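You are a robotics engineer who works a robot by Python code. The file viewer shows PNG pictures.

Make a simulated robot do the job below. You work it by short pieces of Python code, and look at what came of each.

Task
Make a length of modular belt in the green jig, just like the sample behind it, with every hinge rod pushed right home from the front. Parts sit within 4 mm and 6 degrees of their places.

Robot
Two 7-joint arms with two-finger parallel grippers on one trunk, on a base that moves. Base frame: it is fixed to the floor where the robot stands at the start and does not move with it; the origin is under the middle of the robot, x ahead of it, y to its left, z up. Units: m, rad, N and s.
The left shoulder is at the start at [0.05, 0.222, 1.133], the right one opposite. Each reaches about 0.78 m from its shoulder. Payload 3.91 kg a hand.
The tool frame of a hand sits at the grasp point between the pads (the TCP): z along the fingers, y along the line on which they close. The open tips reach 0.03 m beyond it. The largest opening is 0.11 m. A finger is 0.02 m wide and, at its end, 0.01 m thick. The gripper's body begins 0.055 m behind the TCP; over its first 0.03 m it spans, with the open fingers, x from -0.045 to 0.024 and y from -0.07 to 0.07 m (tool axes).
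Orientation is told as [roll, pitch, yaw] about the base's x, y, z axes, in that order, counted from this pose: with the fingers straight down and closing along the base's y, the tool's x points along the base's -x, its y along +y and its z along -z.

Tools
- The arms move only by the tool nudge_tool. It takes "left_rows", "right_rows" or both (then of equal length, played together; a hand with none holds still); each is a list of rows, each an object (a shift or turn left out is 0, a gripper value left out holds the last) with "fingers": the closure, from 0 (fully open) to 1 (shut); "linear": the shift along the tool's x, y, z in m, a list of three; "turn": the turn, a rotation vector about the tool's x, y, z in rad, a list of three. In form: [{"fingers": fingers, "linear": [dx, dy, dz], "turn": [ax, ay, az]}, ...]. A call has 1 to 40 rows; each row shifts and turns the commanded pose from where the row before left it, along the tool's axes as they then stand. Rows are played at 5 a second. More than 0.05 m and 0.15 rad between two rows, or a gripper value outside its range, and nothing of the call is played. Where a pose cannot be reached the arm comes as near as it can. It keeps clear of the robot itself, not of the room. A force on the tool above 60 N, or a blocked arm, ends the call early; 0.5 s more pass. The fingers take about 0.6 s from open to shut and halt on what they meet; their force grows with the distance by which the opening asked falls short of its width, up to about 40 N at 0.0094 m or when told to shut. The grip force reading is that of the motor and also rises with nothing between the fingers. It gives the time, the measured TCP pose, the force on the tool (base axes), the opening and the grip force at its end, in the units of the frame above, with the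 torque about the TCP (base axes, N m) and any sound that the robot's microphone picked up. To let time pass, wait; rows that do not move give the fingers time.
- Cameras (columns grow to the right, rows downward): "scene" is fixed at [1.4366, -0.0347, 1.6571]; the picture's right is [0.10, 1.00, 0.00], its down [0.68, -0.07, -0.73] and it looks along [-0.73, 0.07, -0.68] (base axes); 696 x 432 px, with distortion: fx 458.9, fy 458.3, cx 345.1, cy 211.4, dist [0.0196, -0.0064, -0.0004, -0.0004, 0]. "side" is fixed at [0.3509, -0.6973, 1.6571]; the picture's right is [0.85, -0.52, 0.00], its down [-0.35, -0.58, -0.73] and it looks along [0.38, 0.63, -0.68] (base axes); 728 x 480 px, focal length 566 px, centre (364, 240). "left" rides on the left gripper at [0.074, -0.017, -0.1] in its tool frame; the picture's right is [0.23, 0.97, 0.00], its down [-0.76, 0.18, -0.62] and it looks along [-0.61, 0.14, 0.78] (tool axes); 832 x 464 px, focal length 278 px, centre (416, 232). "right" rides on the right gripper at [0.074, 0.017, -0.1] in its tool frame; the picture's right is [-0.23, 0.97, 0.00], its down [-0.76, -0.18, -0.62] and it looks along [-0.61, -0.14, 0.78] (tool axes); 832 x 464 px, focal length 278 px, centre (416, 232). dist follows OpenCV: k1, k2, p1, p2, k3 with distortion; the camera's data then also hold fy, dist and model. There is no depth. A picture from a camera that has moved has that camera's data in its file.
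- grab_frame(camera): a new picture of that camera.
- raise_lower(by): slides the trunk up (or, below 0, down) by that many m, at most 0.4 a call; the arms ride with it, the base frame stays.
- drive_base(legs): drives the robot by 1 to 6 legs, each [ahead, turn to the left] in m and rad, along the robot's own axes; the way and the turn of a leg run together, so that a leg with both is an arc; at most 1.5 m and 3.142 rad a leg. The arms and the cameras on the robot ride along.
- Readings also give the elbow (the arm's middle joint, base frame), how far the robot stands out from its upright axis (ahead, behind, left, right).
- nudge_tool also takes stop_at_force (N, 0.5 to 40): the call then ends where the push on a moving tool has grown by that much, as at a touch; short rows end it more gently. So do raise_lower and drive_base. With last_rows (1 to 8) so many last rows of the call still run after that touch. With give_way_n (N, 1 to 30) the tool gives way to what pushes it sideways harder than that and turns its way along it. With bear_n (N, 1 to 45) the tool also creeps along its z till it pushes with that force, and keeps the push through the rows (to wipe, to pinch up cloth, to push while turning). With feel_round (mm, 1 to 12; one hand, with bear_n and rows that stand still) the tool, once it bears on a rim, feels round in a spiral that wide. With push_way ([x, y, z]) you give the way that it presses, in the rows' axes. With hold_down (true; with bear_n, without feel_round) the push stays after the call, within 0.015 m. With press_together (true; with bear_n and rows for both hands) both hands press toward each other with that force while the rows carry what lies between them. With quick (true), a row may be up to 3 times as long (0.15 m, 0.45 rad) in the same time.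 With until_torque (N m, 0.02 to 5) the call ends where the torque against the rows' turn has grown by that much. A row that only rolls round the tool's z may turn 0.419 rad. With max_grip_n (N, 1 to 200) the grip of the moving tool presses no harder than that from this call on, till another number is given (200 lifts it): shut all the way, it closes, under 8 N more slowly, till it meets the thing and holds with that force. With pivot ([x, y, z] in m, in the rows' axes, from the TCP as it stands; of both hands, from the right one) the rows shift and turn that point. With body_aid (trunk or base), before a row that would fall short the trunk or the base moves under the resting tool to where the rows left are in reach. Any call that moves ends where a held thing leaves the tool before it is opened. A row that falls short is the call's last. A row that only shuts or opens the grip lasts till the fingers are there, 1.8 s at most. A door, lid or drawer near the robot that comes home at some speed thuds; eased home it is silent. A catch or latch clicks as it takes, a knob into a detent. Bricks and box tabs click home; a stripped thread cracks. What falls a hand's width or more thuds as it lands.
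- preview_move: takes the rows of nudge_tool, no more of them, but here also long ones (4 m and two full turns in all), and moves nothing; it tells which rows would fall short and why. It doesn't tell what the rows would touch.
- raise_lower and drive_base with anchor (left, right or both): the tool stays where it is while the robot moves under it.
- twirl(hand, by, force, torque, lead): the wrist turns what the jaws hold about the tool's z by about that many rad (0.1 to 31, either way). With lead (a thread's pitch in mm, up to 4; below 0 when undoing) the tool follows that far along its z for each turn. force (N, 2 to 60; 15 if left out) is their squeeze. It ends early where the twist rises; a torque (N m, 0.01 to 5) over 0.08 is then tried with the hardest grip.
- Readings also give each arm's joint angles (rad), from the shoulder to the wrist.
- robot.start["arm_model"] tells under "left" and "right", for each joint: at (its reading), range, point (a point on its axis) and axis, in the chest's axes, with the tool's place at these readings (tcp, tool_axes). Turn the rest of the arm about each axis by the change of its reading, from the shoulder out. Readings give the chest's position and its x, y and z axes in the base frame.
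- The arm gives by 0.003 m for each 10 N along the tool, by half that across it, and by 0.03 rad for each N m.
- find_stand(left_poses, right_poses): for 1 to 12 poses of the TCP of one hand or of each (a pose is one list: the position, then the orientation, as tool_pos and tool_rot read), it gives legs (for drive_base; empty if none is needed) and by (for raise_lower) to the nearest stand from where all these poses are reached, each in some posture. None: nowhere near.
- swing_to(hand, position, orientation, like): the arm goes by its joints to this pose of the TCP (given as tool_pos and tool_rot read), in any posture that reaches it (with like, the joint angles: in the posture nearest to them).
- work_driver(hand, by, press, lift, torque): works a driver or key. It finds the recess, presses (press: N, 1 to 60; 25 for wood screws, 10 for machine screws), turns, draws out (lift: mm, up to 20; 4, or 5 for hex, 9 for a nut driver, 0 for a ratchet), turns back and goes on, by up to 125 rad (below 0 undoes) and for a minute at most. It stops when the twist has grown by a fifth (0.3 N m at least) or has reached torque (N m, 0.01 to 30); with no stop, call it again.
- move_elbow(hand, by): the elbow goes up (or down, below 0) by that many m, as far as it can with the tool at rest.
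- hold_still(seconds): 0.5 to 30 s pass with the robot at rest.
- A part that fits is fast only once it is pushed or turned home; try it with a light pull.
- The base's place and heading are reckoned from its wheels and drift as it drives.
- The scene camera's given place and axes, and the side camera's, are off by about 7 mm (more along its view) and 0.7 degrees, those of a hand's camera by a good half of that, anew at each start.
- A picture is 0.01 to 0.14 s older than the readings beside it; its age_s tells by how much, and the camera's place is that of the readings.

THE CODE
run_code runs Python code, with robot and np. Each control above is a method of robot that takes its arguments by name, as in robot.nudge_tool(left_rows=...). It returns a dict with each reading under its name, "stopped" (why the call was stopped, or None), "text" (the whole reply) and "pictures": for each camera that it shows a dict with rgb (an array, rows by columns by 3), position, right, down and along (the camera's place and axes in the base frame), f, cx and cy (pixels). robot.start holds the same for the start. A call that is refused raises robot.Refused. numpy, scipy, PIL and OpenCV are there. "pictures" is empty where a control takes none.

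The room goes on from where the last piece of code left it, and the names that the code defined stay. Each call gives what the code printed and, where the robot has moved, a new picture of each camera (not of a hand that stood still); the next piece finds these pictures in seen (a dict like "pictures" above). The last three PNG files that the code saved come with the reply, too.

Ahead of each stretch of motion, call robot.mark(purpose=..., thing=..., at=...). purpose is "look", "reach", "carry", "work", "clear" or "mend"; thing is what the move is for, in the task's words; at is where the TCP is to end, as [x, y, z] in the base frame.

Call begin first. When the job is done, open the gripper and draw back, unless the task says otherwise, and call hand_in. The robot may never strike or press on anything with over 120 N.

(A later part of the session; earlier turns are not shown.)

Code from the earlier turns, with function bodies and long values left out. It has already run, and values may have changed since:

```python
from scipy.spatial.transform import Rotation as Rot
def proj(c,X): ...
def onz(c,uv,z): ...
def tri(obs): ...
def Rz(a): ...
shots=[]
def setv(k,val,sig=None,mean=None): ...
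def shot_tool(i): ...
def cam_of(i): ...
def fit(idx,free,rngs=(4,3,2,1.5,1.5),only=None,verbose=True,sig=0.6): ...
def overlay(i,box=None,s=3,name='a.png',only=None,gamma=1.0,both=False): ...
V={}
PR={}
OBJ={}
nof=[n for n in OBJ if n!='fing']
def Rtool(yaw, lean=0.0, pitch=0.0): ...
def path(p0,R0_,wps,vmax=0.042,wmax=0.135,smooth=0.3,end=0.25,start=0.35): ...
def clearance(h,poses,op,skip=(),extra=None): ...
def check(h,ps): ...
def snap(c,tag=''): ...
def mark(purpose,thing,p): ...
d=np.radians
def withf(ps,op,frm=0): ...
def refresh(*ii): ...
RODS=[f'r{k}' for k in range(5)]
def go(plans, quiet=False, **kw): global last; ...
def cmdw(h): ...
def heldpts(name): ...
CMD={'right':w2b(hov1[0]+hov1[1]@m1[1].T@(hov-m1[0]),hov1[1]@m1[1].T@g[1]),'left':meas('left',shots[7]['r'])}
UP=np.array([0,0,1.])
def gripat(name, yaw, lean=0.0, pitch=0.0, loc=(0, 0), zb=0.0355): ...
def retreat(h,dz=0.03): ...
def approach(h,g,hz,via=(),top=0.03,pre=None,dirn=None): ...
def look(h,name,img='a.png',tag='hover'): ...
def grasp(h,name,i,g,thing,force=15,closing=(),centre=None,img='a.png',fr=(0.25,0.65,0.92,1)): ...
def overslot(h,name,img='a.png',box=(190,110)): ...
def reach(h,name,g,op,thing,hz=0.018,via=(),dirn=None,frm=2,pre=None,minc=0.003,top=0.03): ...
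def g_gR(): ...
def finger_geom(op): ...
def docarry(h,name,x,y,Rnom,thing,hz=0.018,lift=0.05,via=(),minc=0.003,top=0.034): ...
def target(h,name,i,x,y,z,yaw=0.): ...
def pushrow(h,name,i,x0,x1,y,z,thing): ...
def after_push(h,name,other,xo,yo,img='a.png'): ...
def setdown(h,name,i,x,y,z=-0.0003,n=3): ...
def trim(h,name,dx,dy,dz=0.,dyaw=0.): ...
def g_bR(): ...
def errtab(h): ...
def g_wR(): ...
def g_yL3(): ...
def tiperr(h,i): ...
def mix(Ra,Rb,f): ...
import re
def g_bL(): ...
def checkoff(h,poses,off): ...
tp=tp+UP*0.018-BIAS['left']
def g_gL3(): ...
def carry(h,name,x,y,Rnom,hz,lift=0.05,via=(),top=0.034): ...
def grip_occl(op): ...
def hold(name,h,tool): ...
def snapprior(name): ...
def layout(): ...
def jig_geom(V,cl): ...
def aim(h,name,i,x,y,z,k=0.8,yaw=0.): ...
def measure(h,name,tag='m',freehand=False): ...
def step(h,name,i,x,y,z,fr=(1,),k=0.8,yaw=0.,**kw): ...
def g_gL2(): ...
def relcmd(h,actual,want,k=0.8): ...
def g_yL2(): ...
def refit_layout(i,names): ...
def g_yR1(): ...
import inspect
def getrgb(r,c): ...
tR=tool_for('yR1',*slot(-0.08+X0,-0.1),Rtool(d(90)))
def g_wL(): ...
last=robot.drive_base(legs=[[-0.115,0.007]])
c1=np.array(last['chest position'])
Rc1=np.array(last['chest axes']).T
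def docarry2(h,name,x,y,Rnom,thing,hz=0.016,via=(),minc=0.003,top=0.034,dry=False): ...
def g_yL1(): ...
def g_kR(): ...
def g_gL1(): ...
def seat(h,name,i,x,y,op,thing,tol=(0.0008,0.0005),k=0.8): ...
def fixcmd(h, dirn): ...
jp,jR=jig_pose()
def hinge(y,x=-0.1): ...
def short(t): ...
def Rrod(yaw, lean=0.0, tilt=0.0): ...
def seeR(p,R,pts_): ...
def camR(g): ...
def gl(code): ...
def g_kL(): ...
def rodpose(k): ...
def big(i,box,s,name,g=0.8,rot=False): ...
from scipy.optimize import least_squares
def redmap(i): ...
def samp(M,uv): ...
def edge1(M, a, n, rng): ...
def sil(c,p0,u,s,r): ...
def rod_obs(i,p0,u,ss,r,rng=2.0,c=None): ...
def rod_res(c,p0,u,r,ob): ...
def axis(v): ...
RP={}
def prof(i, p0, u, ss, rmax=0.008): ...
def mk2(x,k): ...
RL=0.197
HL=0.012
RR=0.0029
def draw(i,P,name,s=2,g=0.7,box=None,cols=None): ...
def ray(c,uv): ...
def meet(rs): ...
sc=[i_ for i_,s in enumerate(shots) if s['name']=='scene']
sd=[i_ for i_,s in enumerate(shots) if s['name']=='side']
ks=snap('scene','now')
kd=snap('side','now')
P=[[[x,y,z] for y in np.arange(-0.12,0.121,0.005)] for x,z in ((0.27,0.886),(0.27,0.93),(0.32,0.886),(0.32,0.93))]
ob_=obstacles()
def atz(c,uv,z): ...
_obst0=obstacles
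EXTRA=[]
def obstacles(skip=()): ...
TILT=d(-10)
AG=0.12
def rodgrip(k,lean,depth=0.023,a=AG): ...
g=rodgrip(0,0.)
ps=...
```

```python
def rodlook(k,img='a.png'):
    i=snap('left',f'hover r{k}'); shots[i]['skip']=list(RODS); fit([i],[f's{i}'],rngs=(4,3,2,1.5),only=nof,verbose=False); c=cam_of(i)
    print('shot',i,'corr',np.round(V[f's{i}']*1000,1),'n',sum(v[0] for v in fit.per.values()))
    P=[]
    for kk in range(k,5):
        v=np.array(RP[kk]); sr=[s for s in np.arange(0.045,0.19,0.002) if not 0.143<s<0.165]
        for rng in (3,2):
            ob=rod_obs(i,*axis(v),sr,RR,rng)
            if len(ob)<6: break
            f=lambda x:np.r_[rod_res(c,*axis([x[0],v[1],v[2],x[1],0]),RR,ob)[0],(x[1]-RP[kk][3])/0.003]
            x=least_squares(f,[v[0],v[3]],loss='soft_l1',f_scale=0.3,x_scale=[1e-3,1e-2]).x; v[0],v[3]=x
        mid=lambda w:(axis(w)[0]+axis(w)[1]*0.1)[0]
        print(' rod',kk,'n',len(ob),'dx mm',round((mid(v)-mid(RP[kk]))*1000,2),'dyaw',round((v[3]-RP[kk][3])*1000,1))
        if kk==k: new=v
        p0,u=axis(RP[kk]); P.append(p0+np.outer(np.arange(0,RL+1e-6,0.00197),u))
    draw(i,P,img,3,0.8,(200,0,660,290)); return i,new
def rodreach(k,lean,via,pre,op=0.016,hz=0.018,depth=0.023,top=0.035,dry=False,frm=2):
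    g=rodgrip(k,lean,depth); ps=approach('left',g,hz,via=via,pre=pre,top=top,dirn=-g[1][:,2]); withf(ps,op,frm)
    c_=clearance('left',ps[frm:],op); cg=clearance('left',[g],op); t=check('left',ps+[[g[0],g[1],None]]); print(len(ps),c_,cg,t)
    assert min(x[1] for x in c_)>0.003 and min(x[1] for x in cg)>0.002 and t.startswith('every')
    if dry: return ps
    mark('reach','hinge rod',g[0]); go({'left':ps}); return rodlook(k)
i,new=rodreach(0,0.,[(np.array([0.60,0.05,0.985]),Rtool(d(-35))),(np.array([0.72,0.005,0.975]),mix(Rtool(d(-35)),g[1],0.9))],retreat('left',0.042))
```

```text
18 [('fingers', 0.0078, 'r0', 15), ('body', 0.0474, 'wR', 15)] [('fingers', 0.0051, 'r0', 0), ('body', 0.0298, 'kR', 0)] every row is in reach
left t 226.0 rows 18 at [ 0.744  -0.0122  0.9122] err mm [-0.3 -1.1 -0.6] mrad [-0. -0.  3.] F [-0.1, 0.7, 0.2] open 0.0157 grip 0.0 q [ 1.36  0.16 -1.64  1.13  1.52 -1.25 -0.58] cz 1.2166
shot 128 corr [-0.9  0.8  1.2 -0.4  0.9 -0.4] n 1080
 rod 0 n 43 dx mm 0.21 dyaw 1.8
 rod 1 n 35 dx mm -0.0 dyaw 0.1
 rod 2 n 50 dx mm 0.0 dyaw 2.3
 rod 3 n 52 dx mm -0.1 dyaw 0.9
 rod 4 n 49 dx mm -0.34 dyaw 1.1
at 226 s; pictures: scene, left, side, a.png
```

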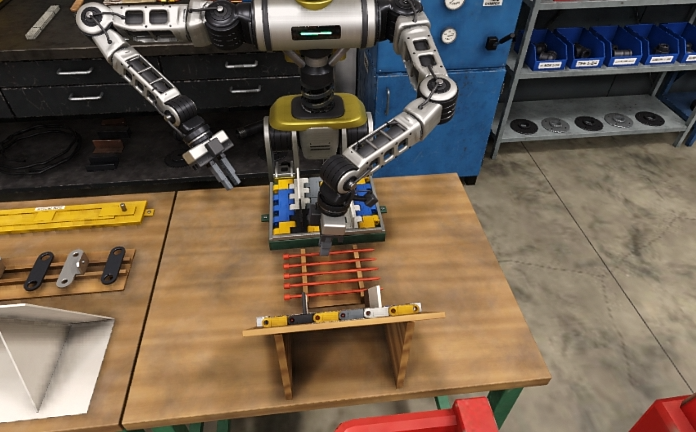

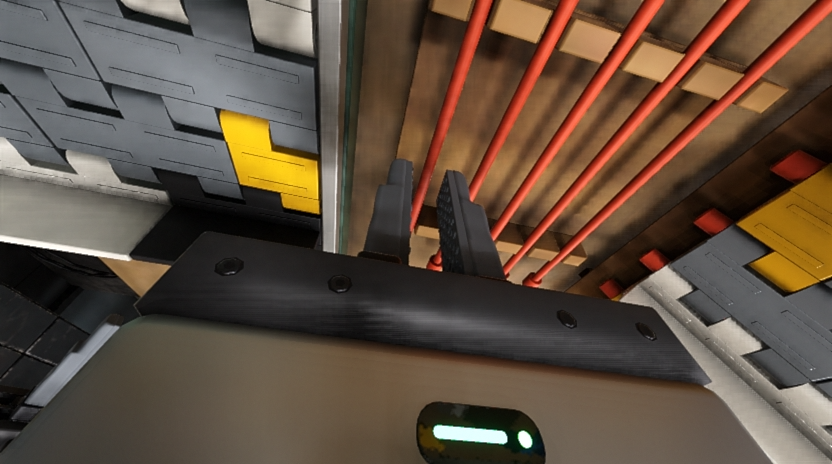

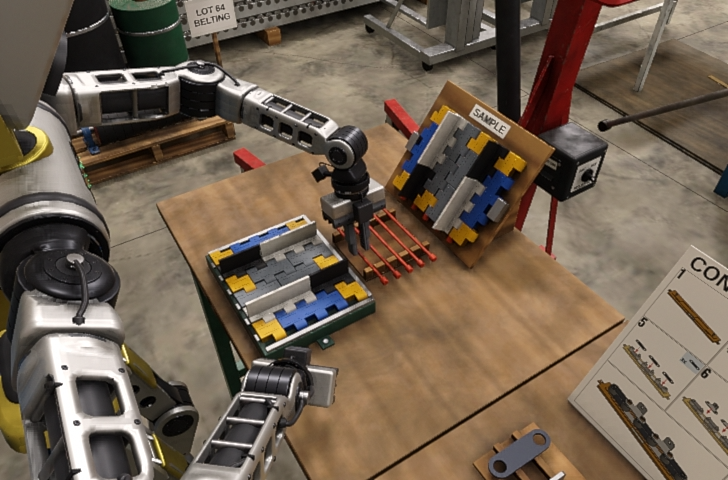

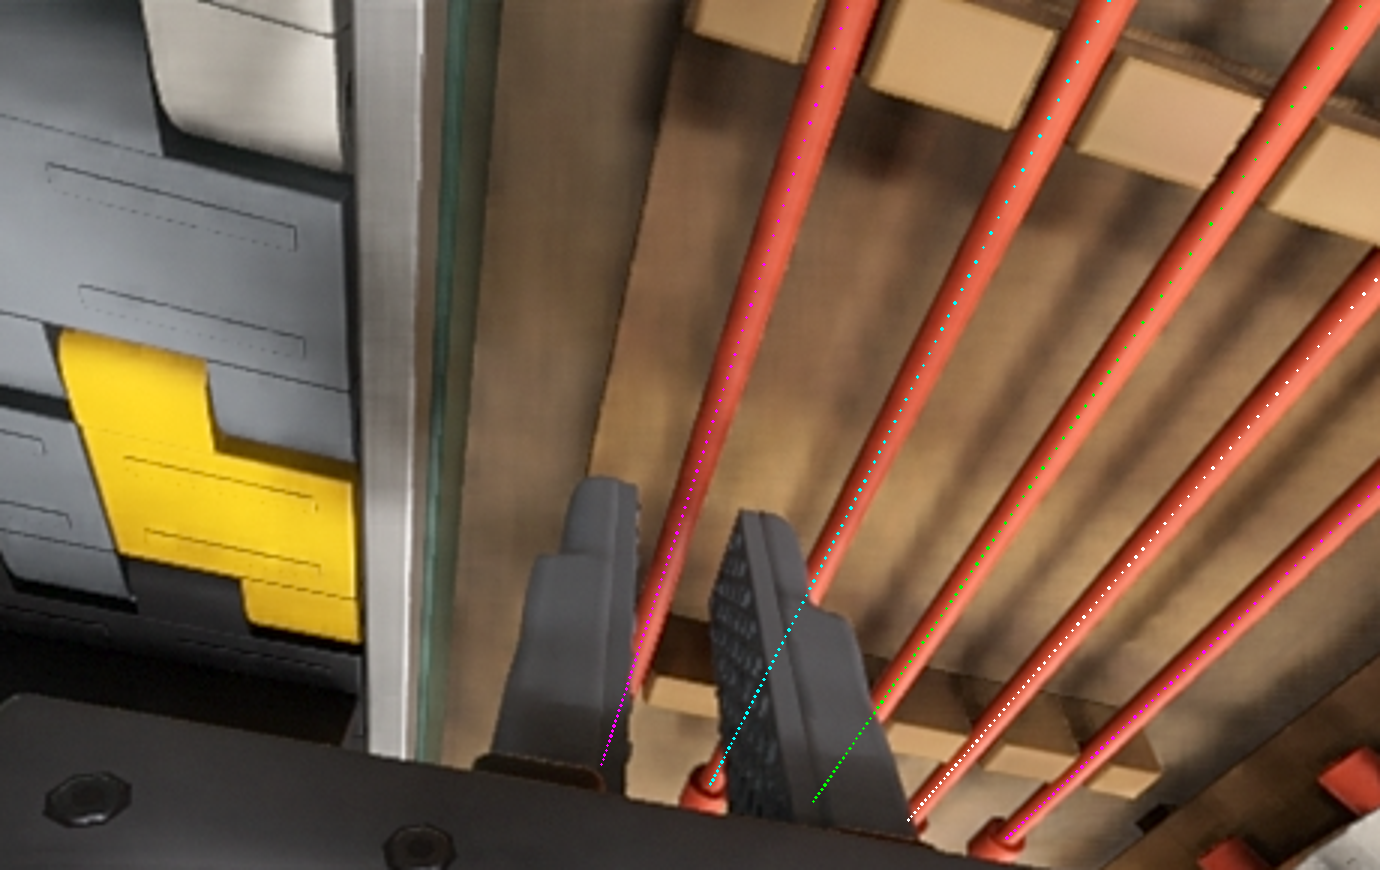

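```python
HOLD={}
def rodgrasp(k,i,lean,depth=0.023,force=30):
    g=rodgrip(k,lean,depth); act=shot_tool(i); tgt=relcmd('left',act,g); pc,Rc_=cmdw('left'); dv=tgt[0]-pc; ax=g[1][:,2]
    al=dv@ax; lat=dv-al*ax; print('go',np.round(al*1000,1),'side',np.round(lat*1000,1))
    ps=[[pc+lat*min(1,f*2.5)+ax*al*f,tgt[1],None] for f in (0.25,0.65,0.92,1)]+[[tgt[0],tgt[1],1.0]]
    mark('reach','hinge rod',g[0]); go({'left':ps},max_grip_n=force)
    j=snap('left',f'gripped r{k}'); shots[j]['skip']=list(RODS); fit([j],[f's{j}'],rngs=(4,3,2,1.5),only=nof,verbose=False); tp,tR=shot_tool(j)
    print('actual-want (tool axes)',np.round(g[1].T@(tp-g[0])*1000,1),np.round(g[1].T@Rot.from_matrix(tR@g[1].T).as_rotvec()*1000))
    p0,u=axis(RP[k]); pl=tR.T@(p0-tp); ul=tR.T@u
    G=pl-ul*pl[0]/ul[0]; s_=-pl[0]/ul[0]; print('rod crosses the fingers at',np.round(G*1000,2),'s',round(s_*1000,1),'dir',np.round(ul,4))
    G[1]=0; ul[1]=0; ul/=np.linalg.norm(ul); HOLD['p']=G-ul*s_; HOLD['u']=ul; HOLD['k']=k; HOLD['s']=s_
    OBJ[f'r{k}']['fr']='left'; OBJ[f'r{k}']['gone']=True
    rodinhand(j); return j
def rodinhand(j,img='a.png',update=False):
    tp,tR=shot_tool(j); c=cam_of(j); sr=HOLD['s']+np.arange(0.016,0.085,0.0015); x=np.zeros(2)
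    def mk(x):
        G=HOLD['p']+HOLD['u']*HOLD['s']+np.array([0,x[0],0]); u=HOLD['u']+np.array([0,x[1],0]); u/=np.linalg.norm(u); return tp+tR@(G-u*HOLD['s']),tR@u
    for rng in (3,2):
        ob=rod_obs(j,*mk(x),sr,RR,rng)
        if len(ob)<6: print('rod not seen'); break
        x=least_squares(lambda x:rod_res(c,*mk(x),RR,ob)[0],x,loss='soft_l1',f_scale=0.3,x_scale=[1e-3,1e-2]).x
    if len(ob)>=6: print('in hand: side',round(x[0]*1000,2),'mm, yaw',round(x[1]*1000,1),'mrad, at tip',round((x[0]+x[1]*(RL-HOLD['s']))*1000,2),'n',len(ob),'width',np.round(np.median(rod_res(c,*mk(x),RR,ob)[1]),2))
    p0,u=mk(np.zeros(2))
    if img: draw(j,[p0+np.outer(np.arange(0,RL+1e-6,0.00197),u)],img,3,0.8,(200,0,660,290))
    return x
import copy
OBJ_R=copy.deepcopy({n:OBJ[n] for n in RODS})
j=rodgrasp(0,i,0.)
print(last['text'][:400])
```

```text
go 17.5 side [ 1.2 -0.2  0. ]
left t 227.7 rows 5 at [ 0.7451 -0.0136  0.8955] err mm [-0.4  0.7 -0. ] mrad [ 1. -1. -1.] F [2.1, -1.0, 0.5] open 0.004 grip 39.5 q [ 1.33  0.13 -1.64  1.08  1.5  -1.22 -0.61] cz 1.2166
actual-want (tool axes) [ 0.7  0.3 -0.2] [-1.  2.  4.]
rod crosses the fingers at [-0.   -0.37 23.07] s 77.7 dir [ 0.9851 -0.0041 -0.1722]
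in hand: side -0.06 mm, yaw 0.3 mrad, at tip -0.03 n 32 width -0.19
time_s: 227.7
left_tool_pos: [0.7439, -0.014, 0.8955]
left_tool_rot: [0.001, -0.173, -1.555]
left_wrist_force: [2.1, -1.0, 0.5]
left_ft_torque: [-0.03, -0.09, -0.01]
left_opening: 0.004
left_grasp_force: 39.5
left_joint angles: [1.328, 0.133, -1.644, 1.084, 1.501, -1.222, -0.606]
left_elbow: [0.5712, 0.2419, 1.1444]
right_tool_pos: [0.5162, -0.2434, 0.9308]
right_tool_rot: [0.002, -0.7, 0.866]
rig
at 228 s; pictures: scene, left, side, a.png
```

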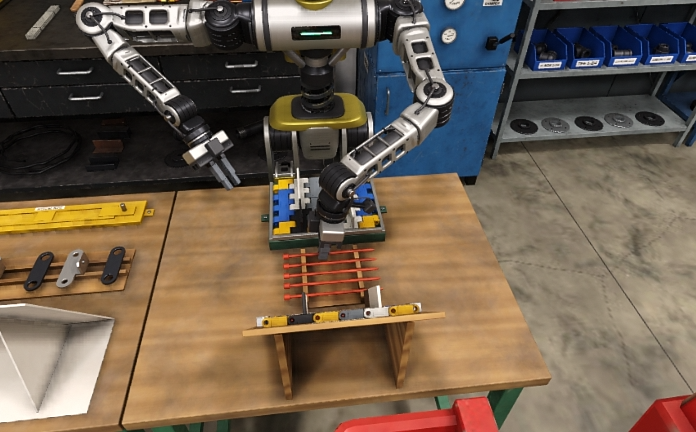

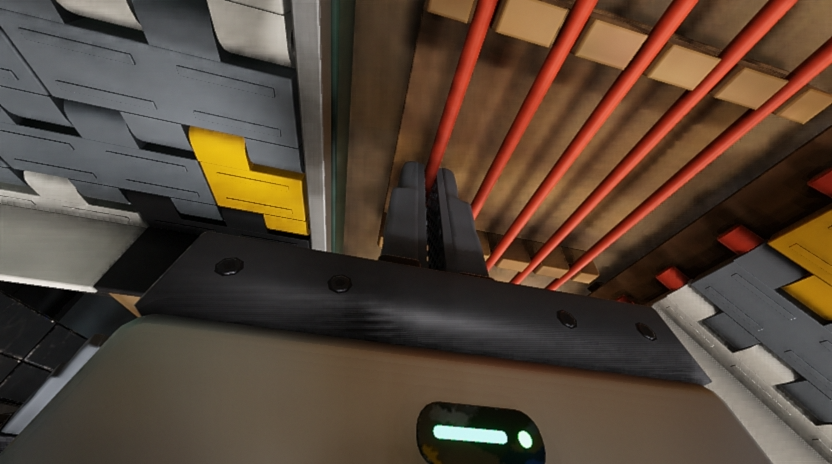

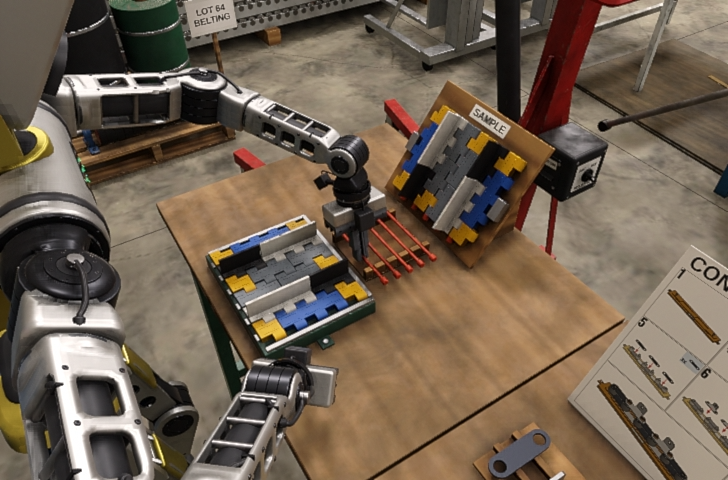

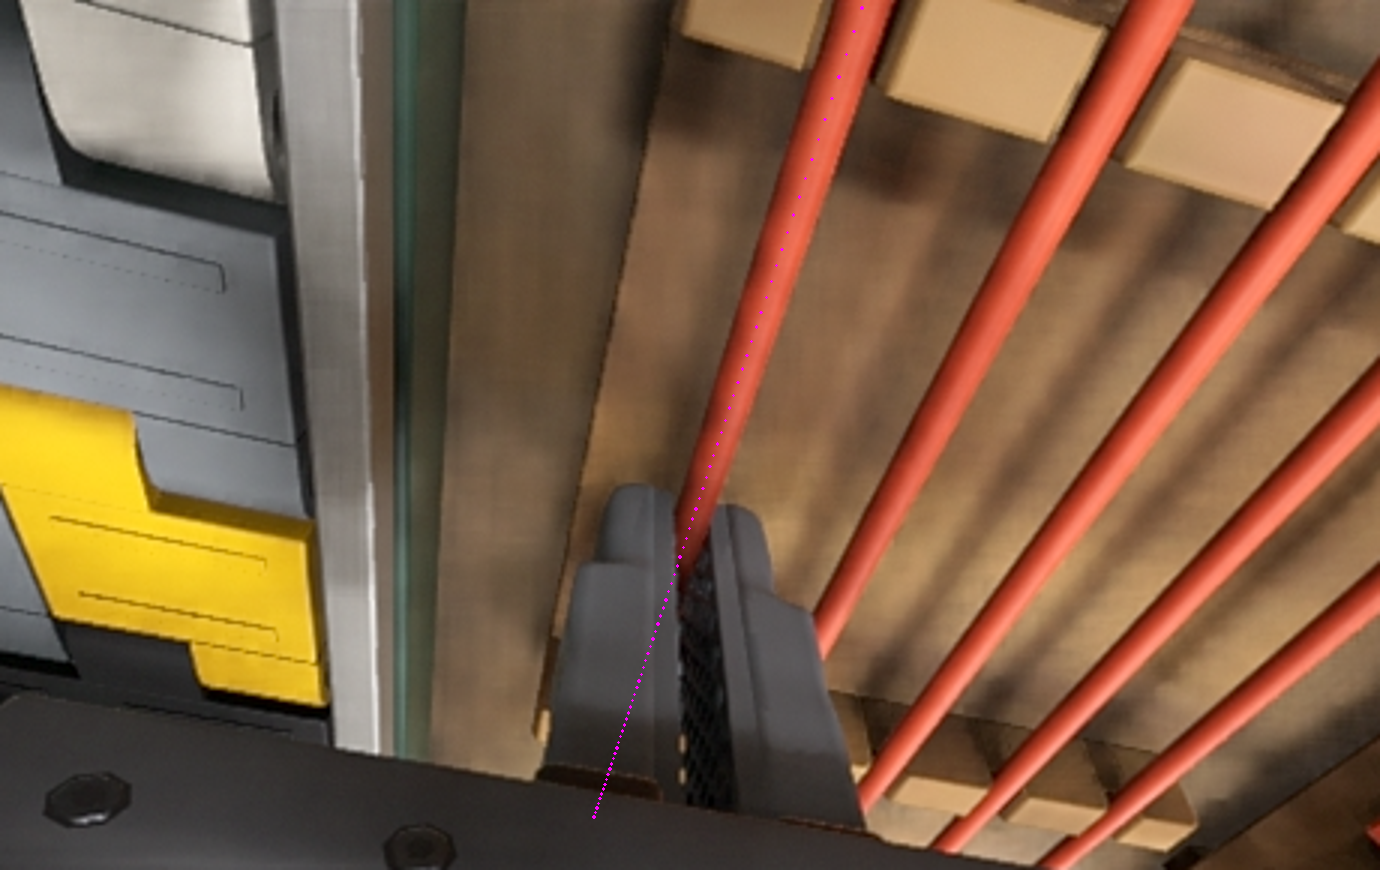

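```python
def rodtool(G,yaw,lean=0.):
    # tool pose that puts the held rod level, heading yaw, with its grip point at G
    u=HOLD['u']; y=np.array([0,1.,0]); y=y-u*(u@y); y/=np.linalg.norm(y); R=Rrod(yaw,lean,0)@np.c_[u,y,np.cross(u,y)].T
    return np.array(G)-R@(HOLD['p']+u*HOLD['s']),R
def rodpts():
    out=[]
    for s in np.r_[np.arange(-HL,RL,0.006),RL]:
        r=0.005 if s<0.001 else (0.003 if s<RL-0.007 else 0.001)
        for e in ((0,1,0),(0,-1,0),(0,0,1),(0,0,-1)): out.append(HOLD['p']+HOLD['u']*s+np.array(e)*r)
    return np.array(out)
JY=V['jig'][3]; ZH=0.0067
def Gat(y,xtip,dz=0.): return jp+jR@np.array([xtip-(RL-HOLD['s']),y,ZH+dz])
pc,Rc_=cmdw('left'); y=0.08
w=[(pc+UP*0.012,Rc_),(pc+UP*0.05,Rc_),rodtool([0.70,0.0,0.962],d(72)),rodtool([0.56,0.055,0.965],d(22)),rodtool(Gat(y,-0.11+0.045+0.04,0.065),JY)]
ps=path(pc,Rc_,w,smooth=0.22,end=0.35,start=0.25)
c_=clearance('left',ps[1:],0.004,extra=rodpts()); t=check('left',ps); print(len(ps),c_,t)
t2=checkoff('left',[(q[0],q[1]) for q in [rodtool([0.60,0.055,0.965],d(22))]]+[rodtool(Gat(y,xt,dz),JY) for xt,dz in ((-0.07,0.065),(-0.105,0.025),(-0.111,0.01),(-0.111,0),(0,0))],[-0.045,0,0]); print(t2)
assert t.startswith('every') and t2.startswith('every') and min(x_[1] for x_ in c_)>0.003
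mark('carry','hinge rod',rodtool(Gat(y,-0.105),JY)[0]); go({'left':ps})
c0=np.array(last['chest position']); Rc0=np.array(last['chest axes']).T
last=robot.drive_base(legs=[[-0.045,0.0]]); print(last['text'])
```

```text
16 [('fingers', 0.0195, 'kL', 12), ('body', 0.0609, 'wR', 0), ('held', 0.0225, 'kR', 2)] every row is in reach
every row is in reach
left t 231.4 rows 16 at [0.4482 0.0739 0.9709] err mm [-0.8  1.4 -2.4] mrad [1. 6. 0.] F [-0.7, 0.5, -0.3] open 0.004 grip 40.3 q [ 1.46  0.53 -1.71  2.38  1.53 -1.45 -1.28] cz 1.2151
time_s: 232.5
left_tool_pos: [0.4023, 0.0732, 0.9729]
left_tool_rot: [0.001, -0.179, -3.121]
left_wrist_force: [1.1, 0.6, -0.6]
left_ft_torque: [-0.01, -0.03, -0.01]
left_opening: 0.004
left_grasp_force: 39.8
left_joint angles: [1.454, 0.534, -1.709, 2.379, 1.529, -1.452, -1.276]
left_elbow: [0.5014, 0.3536, 1.1808]
right_tool_pos: [0.4705, -0.246, 0.9308]
right_tool_rot: [0.003, -0.699, 0.867]
right_wrist_force: [-0.3, 0.8, 0.6]
right_ft_torque: [-0.01, 0.02, -0.02]
right_opening: 0.0161
right_grasp_force: 0.1
right_joint angles: [1.073, 1.684, -1.784, 2.438, 1.007, -0.393, 0.028]
right_elbow: [0.2176, -0.5211, 1.216]
trunk travel left (down, up): [-0.457, 0.025]
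robot x, y, heading: [0.183, -0.001, 0.001]
stands out: [0.375, 0.293, 0.416, 0.584]
chest position: [0.1855, -0.0011, 1.2158]
chest axes: [[1.0, -0.0016, 0.0005], [0.0016, 1.0, 0.0], [-0.0005, 0.0, 1.0]]
stops so far: 1
at 233 s; pictures: scene, right, left, side
```

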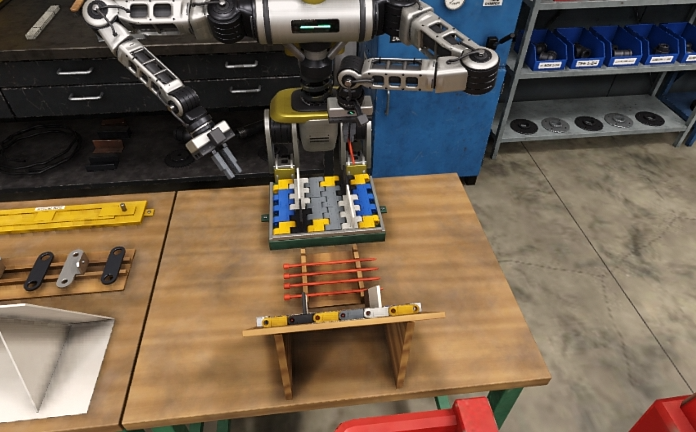

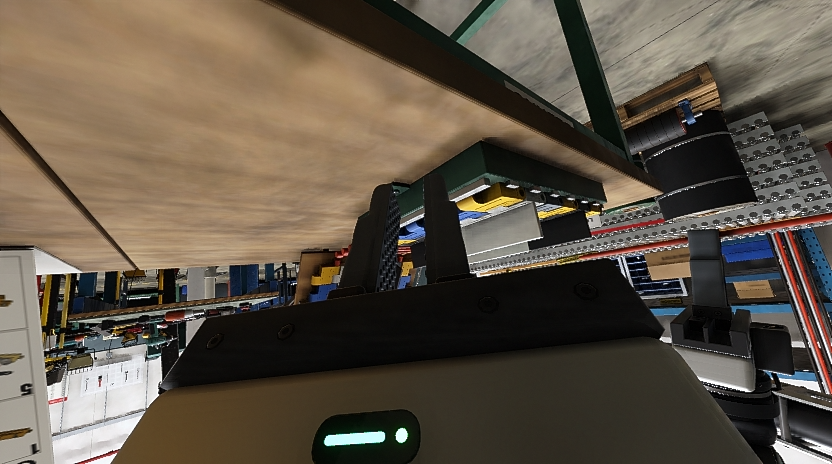

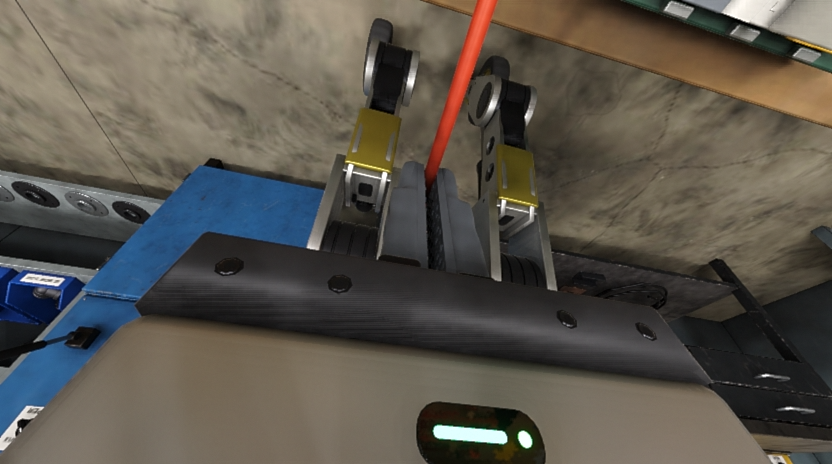

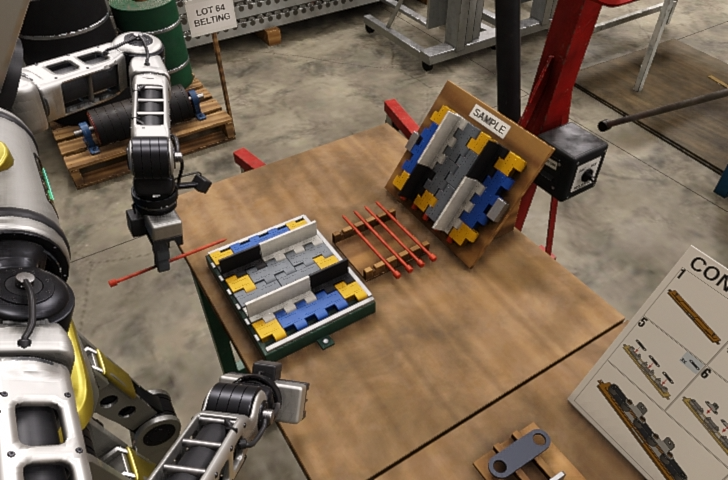

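```python
stand=4; setv('st4',V['st3'].copy(),[0.003,0.003,0.005])
i1=snap('left','stand4'); i2=snap('right','stand4')
for i_ in (i1,i2): shots[i_]['skip']=list(RODS)
fit([i1,i2],['st4',f's{i1}',f's{i2}'],rngs=(6,4,3,2,1.5),only=nof)
print(V['st4'],V[f's{i1}'],V[f's{i2}'],{k_:v for k_,v in fit.per.items() if k_[1]=='jig'})
c1=np.array(last['chest position']); Rc1=np.array(last['chest axes']).T
for h,i_ in (('left',i1),('right',i2)):
    p,R=CMD[h]; pn=c1+Rc1@Rc0.T@(p-c0); Rn=Rc1@Rc0.T@R; CMD[h]=(pn,Rn)
    print(h,np.round((shots[i_]['tool'][0]-pn)*1000,1),np.round(Rot.from_matrix(shots[i_]['tool'][1]@Rn.T).as_rotvec()*1000,1))
overlay(i1,(400,0,832,200),3,'a.png',gamma=0.8); overlay(i2,(430,120,730,290),5,'b.png',gamma=0.7)
rodinhand(i1,None)
tp,tR=shot_tool(i1); P=[tp+(HOLD['p']+np.outer(np.arange(-HL,RL+1e-6,0.005),HOLD['u']))@tR.T]
kd=snap('side','rod'); draw(kd,P,'c.png',6,0.8,(90,200,290,320)); print([k_ for k_ in V if k_.startswith('c') or k_ in('s0','s1',f's{kd}')], V['s0'],V['s1'],V[f's{kd}'],PR[f's{kd}'])
```

```text
Traceback (most recent call last):
  File "code134", line 4, in <module>
    fit([i1,i2],['st4',f's{i1}',f's{i2}'],rngs=(6,4,3,2,1.5),only=nof)
    ~~~^^^^^^^^^^^^^^^^^^^^^^^^^^^^^^^^^^^^^^^^^^^^^^^^^^^^^^^^^^^^^^^
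KeyError: 'R'
at 233 s; pictures: none, as the robot has not moved
```

```python
OBJ.pop('r0'); refresh(i1,i2)
src=inspect.getsource(rodgrasp).replace("OBJ[f'r{k}']['fr']='left'; OBJ[f'r{k}']['gone']=True","OBJ.pop(f'r{k}')"); exec(src)
fit([i1,i2],['st4',f's{i1}',f's{i2}'],rngs=(6,4,3,2,1.5),only=nof)
print(V['st4'],V[f's{i1}'],V[f's{i2}'],{k_:v for k_,v in fit.per.items() if k_[1]=='jig'})
c1=np.array(last['chest position']); Rc1=np.array(last['chest axes']).T
for h,i_ in (('left',i1),('right',i2)):
    p,R=CMD[h]; pn=c1+Rc1@Rc0.T@(p-c0); Rn=Rc1@Rc0.T@R; CMD[h]=(pn,Rn)
    print(h,np.round((shots[i_]['tool'][0]-pn)*1000,1),np.round(Rot.from_matrix(shots[i_]['tool'][1]@Rn.T).as_rotvec()*1000,1))
overlay(i1,(400,0,832,200),3,'a.png',gamma=0.8); overlay(i2,(430,120,730,290),5,'b.png',gamma=0.7)
rodinhand(i1,None)
tp,tR=shot_tool(i1); P=[tp+(HOLD['p']+np.outer(np.arange(-HL,RL+1e-6,0.005),HOLD['u']))@tR.T]
kd=snap('side','rod'); draw(kd,P,'c.png',6,0.8,(90,200,290,320)); print([k_ for k_ in V if k_.startswith('c') or k_ in('s0','s1',f's{kd}')], V['s0'],V['s1'],V[f's{kd}'],PR[f's{kd}'])
```

```text
n 612 median |r| 0.28 px
[ 0.0005  0.0009 -0.0001] [ 0.0002 -0.      0.0012  0.001  -0.0003 -0.0001] [ 0.0002  0.0006  0.0003 -0.0011  0.0003 -0.0005] {(130, 'jig'): (91, np.float64(0.18926389887928932)), (131, 'jig'): (66, np.float64(0.4370853733271297))}
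left [-0.6  1.9 -1.1] [-1.2  7.1  1.8]
right [2.6 0.3 0.3] [ 2.4  1.1 -4.2]
in hand: side -0.14 mm, yaw -0.3 mrad, at tip -0.17 n 39 width -0.14
Traceback (most recent call last):
  File "code135", line 12, in <module>
    kd=snap('side','rod'); draw(kd,P,'c.png',6,0.8,(90,200,290,320)); print([k_ for k_ in V if k_.startswith('c') or k_ in('s0','s1',f's{kd}')], V['s0'],V['s1'],V[f's{kd}'],PR[f's{kd}'])
                                                                                                                                                 ~^^^^^^
KeyError: 's0'
at 233 s; pictures: a.png, b.png, c.png
```

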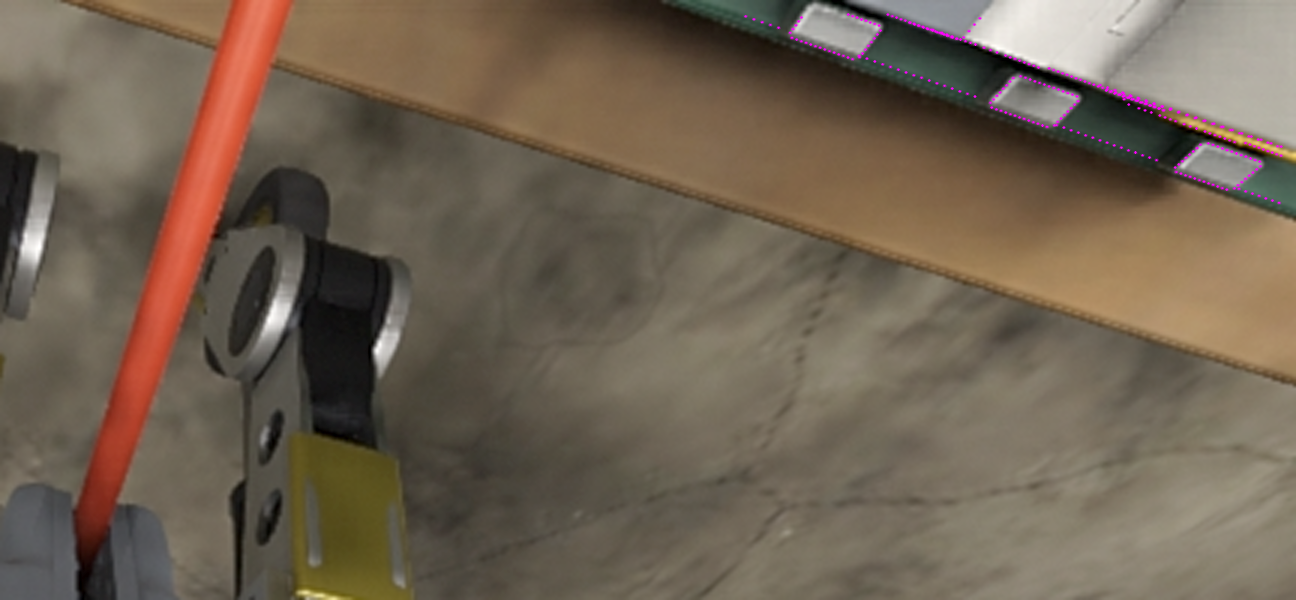

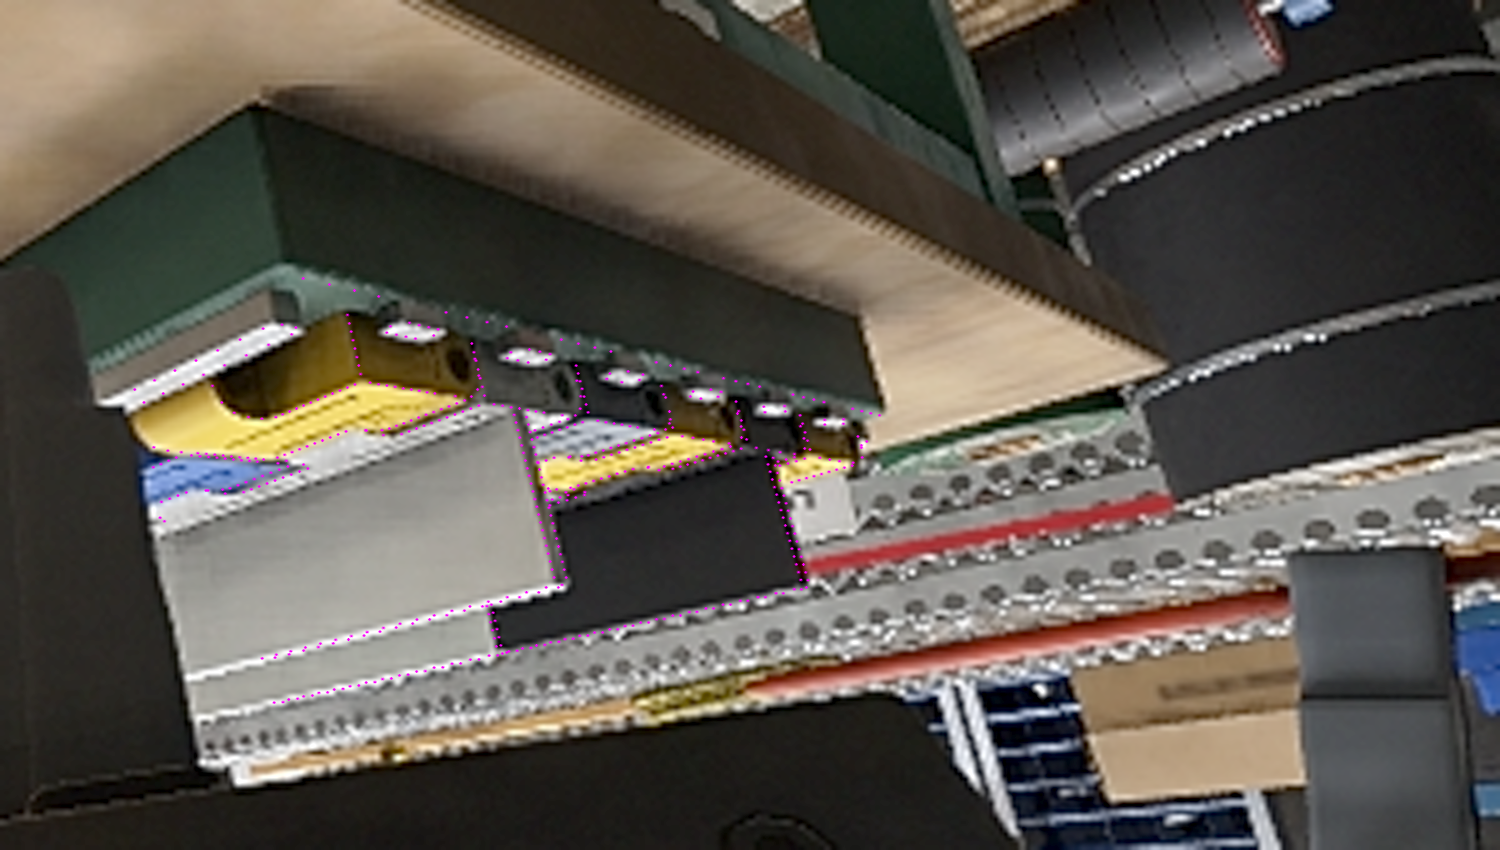

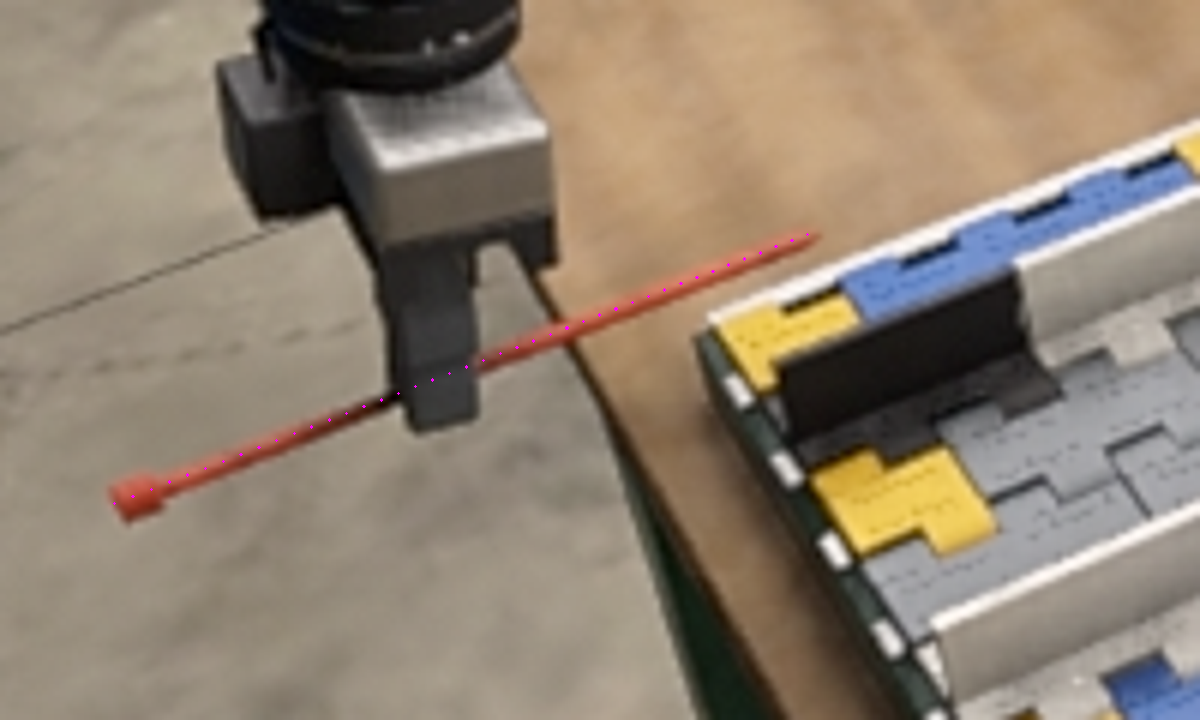

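```python
print([k_ for k_ in V if not re.match(r'^s\d+$',k_) and not re.match(r'^[ygbwkr][LR]?\d?_\d+$',k_)][:60])
ks=snap('scene','rod')
for i_ in (ks,kd): shots[i_]['skip']=list(RODS)
camkeys=[k_ for k_ in V if 'scene' in k_ or 'side' in k_]; print({k_:(V[k_].round(4),PR[k_][1]) for k_ in camkeys})
overlay(ks,(255,150,405,260),9,'a.png',gamma=0.8); overlay(kd,(190,200,390,370),6,'b.png',gamma=0.8)
```

```text
['m_scene', 'm_side', 'm_left', 'm_right', 'pp', 'st0', 'st1', 'T', 'b', 'ge', 'gk', 'gke', 'hp', 'ft', 'fh', 'fe', 'jw', 'jl', 'jt', 'jh', 'th', 'tw', 'tt', 'jf', 'ph', 'pf', 'rr', 'hr', 'hl', 'rl', 'tl', 'fw', 'fz', 'fo', 'zt', 'zr', 'jig', 'st2', 'jh2', 'th2', 'lf', 'jt2', 'jb', 'st3', 'st4']
{'m_scene': (array([-0.0048,  0.0003, -0.0063, -0.0004,  0.0042, -0.007 ]), array([0.008, 0.008, 0.008, 0.005, 0.005, 0.005])), 'm_side': (array([-0.0089, -0.0099,  0.0001, -0.0008,  0.003 ,  0.0049]), array([0.008, 0.008, 0.008, 0.005, 0.005, 0.005]))}
at 233 s; pictures: a.png, b.png
```

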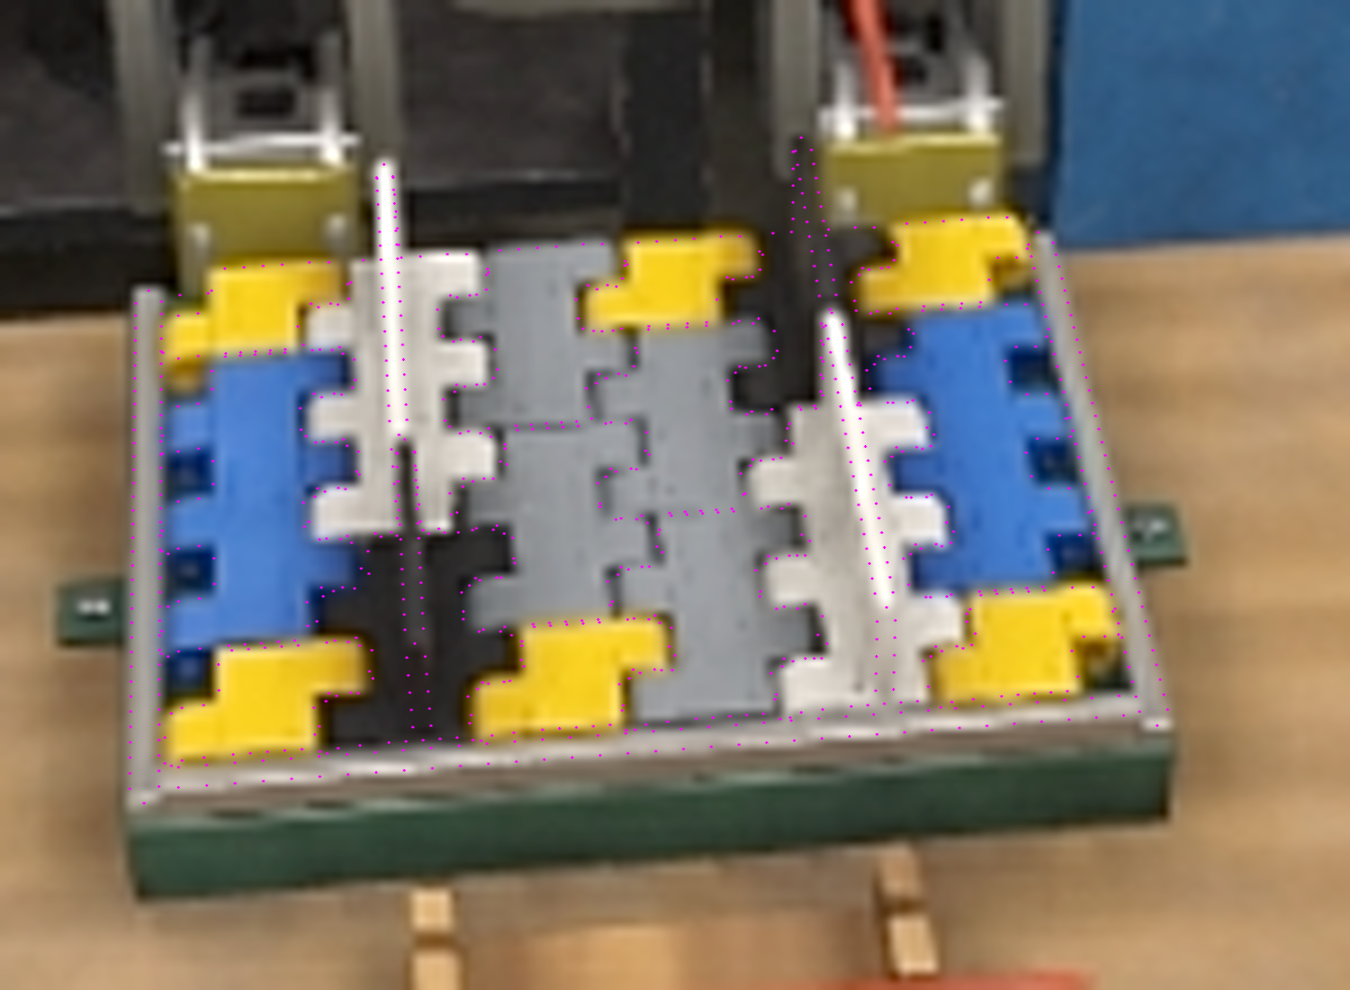

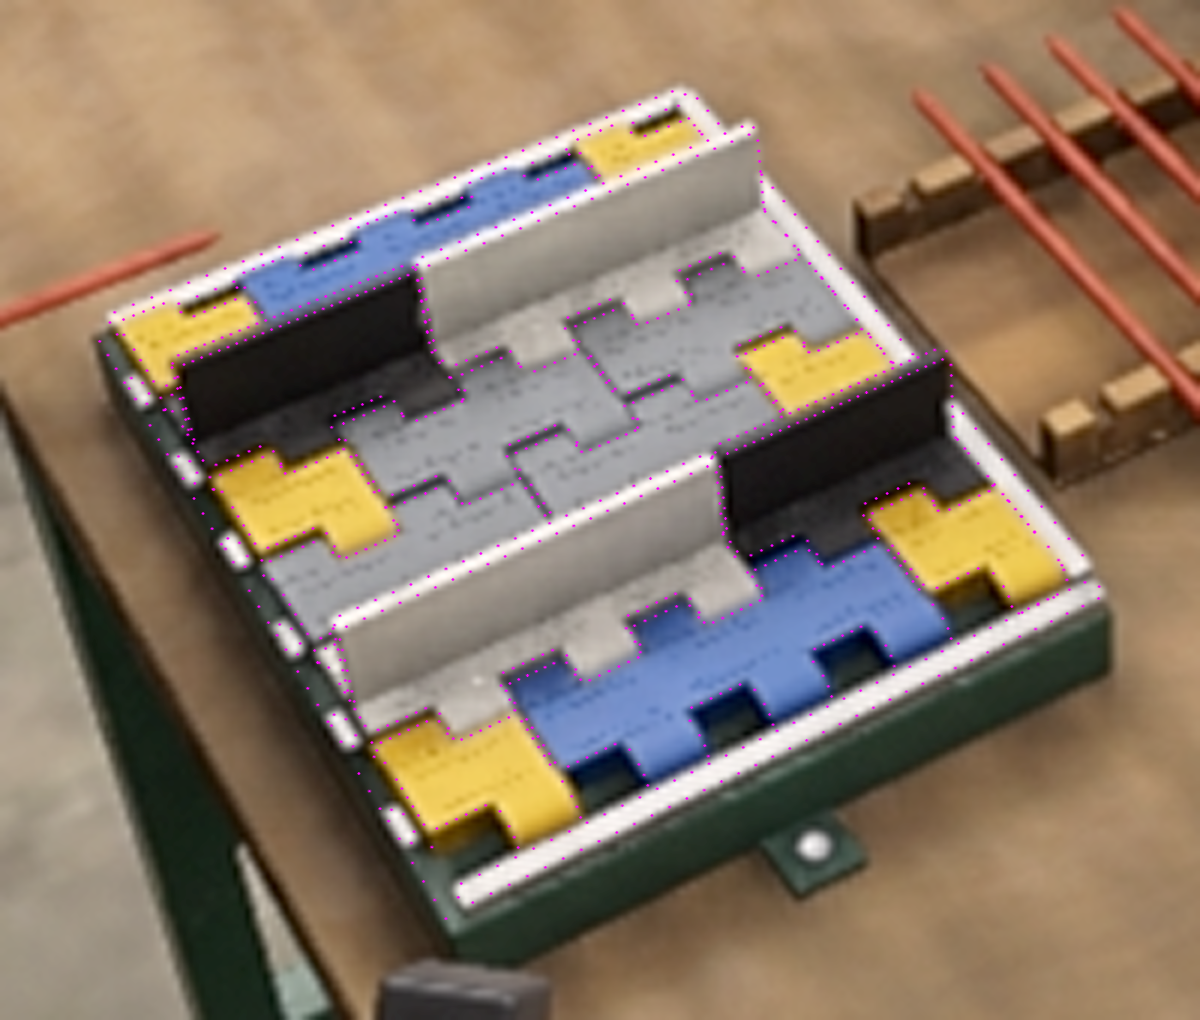

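```python
v0={k_:V[k_].copy() for k_ in ('m_scene','m_side')}
fit([0,1,ks,kd],['m_scene','m_side'],rngs=(1.5,1.2),only=nof); print({k_:np.round((V[k_]-v0[k_])*1000,2) for k_ in v0})
def rod_cent(i,p0,u,ss,c=None,extra=1.8):
    c=c or cam_of(i); M=redmap(i); H,W=M.shape; out=[]
    P=p0+np.outer(ss,u); Q=proj(c,P); Q2=proj(c,P+u*0.001); A_,B_=sil(c,p0,u,np.array(ss),RR)
    for s,q,q2,a,b in zip(ss,Q,Q2,A_,B_):
        if not(8<q[0]<W-8 and 8<q[1]<H-8): continue
        t=q2-q; t/=np.linalg.norm(t); n=np.array([-t[1],t[0]]); w=abs((a-b)@n); off=0.
        for it in range(3):
            tt=off+np.arange(-w/2-extra,w/2+extra+1e-6,0.1); v=samp(M,q+tt[:,None]*n)
            bg=np.interp(tt,[tt[0],tt[-1]],[v[:4].mean(),v[-4:].mean()]); vv=v-bg
            if v.max()<35 or vv.max()<35: off=None; break
            ww=np.clip(vv-0.3*vv.max(),0,0.4*vv.max()); off=(ww@tt)/ww.sum()
        if off is None or max(bg[0],bg[-1])>0.45*v.max() or abs(off)>3.5: continue
        out.append((s,q+n*off,n))
    return out
def jigc(P): return jR.T@(P-jp)
def rodmeasure(y,inhand=True,guess=None,smax=None,img=True,cams=('right','side','scene'),ids=None):
    ids=ids or {cn:snap(cn,'rod') for cn in (('left',) if inhand else ())+tuple(cams)}
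    for cn,i_ in ids.items():
        shots[i_]['skip']=list(RODS)
        if cn in('left','right'):
            try: fit([i_],[f's{i_}'],rngs=(3,2,1.5),only=nof,verbose=False); print(cn,'corr',np.round(V[f's{i_}']*1000,1),'n',sum(v[0] for v in fit.per.values()),end=' | ')
            except Exception as e: print(cn,'no fit',end=' | ')
    print()
    if inhand:
        tp,tR=shot_tool(ids['left']); p0=tp+tR@HOLD['p']; u=tR@HOLD['u']; sg=HOLD['s']
        print('by the left hand: tip',np.round((jigc(p0+u*RL)-[0,y,ZH])*1000,2),'dir',np.round((jR.T@u)[1:]*1000,1))
    else: p0,u=guess; sg=0.05
    ey=jR[:,1]
    def mk(x):
        G=p0+u*sg+ey*x[0]+UP*x[1]; uu=u+ey*x[2]+UP*x[3]; uu/=np.linalg.norm(uu); return G-uu*sg,uu
    smax=smax or RL-0.008; ss_=np.array([s for s in np.arange(0.004,smax,0.003) if not(inhand and abs(s-sg)<0.016)]); x=np.zeros(4); cs={cn:cam_of(ids[cn]) for cn in cams}
    sig=np.array([0.001,0.0012,0.003,0.008]) if inhand else np.array([0.003,0.003,0.03,0.03])
    for it in range(2):
        ob={cn:rod_cent(ids[cn],*mk(x),ss_,cs[cn]) for cn in cams}; ob={cn:o for cn,o in ob.items() if len(o)>3}
        def res(x,cn):
            q0,uu=mk(x); o=ob[cn]; return ((np.array([e[1] for e in o])-proj(cs[cn],q0+np.outer([e[0] for e in o],uu)))*np.array([e[2] for e in o])).sum(1)
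        rho=lambda r:np.sign(r)*np.sqrt(2*0.3**2*(np.sqrt(1+(r/0.3)**2)-1))
        x=least_squares(lambda x:np.concatenate([rho(res(x,cn))/0.12/np.sqrt(len(ob[cn])/2.) for cn in ob]+[x/sig]),x,x_scale=sig).x
    q0,uu=mk(x); tip=jigc(q0+uu*RL)-[0,y,ZH]; dr=(jR.T@uu)[1:]
    print('by all: tip',np.round(tip*1000,2),'dir',np.round(dr*1000,1),'grip',np.round((jigc(q0+uu*sg)-[0,y,ZH])*1000,2),{cn:(len(o),round(float(np.median(res(np.zeros(4),cn))),2),round(float(np.median(res(x,cn))),2)) for cn,o in ob.items()})
    if img:
        P=[q0+np.outer(np.linspace(-HL,RL,40),uu),[hinge(y,-0.0995)+0.0036*(ey*np.cos(a)+UP*np.sin(a)) for a in np.arange(0,6.28,0.5)]]
        q=proj(cs['right'],hinge(y)[None])[0].astype(int); draw(ids['right'],P,'a.png',8,0.6,(q[0]-50,q[1]-50,q[0]+130,q[1]+50))
        q=proj(cs['side'],hinge(y)[None])[0].astype(int); draw(ids['side'],P,'b.png',8,0.7,(q[0]-130,q[1]-40,q[0]+50,q[1]+70))
    return dict(ids=ids,p0=q0,u=uu,tip=tip,dir=dr)
m=rodmeasure(0.08,ids=dict(left=i1,right=i2,side=kd,scene=ks),img=False)
```

```text
n 3318 median |r| 0.19 px
{'m_scene': array([-0.63, -0.2 ,  0.05,  0.18, -0.62,  0.08]), 'm_side': array([ 0.1 ,  0.05,  0.02, -0.02,  0.16,  0.05])}
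left corr [ 0.2 -0.   1.3  1.  -0.3 -0.1] n 186 | right corr [ 0.2  0.6  0.4 -1.1  0.3 -0.5] n 424 | 
by the left hand: tip [-70.1    3.28  63.91] dir [ 3.3 -6.5]
by all: tip [-70.1    3.16  62.37] dir [ 3.7 -8.6] grip [-189.39    2.72   63.4 ] {'right': (47, 1.34, 0.05), 'side': (48, 0.58, -0.06), 'scene': (32, 0.19, 0.04)}
at 233 s; pictures: none, as the robot has not moved
```

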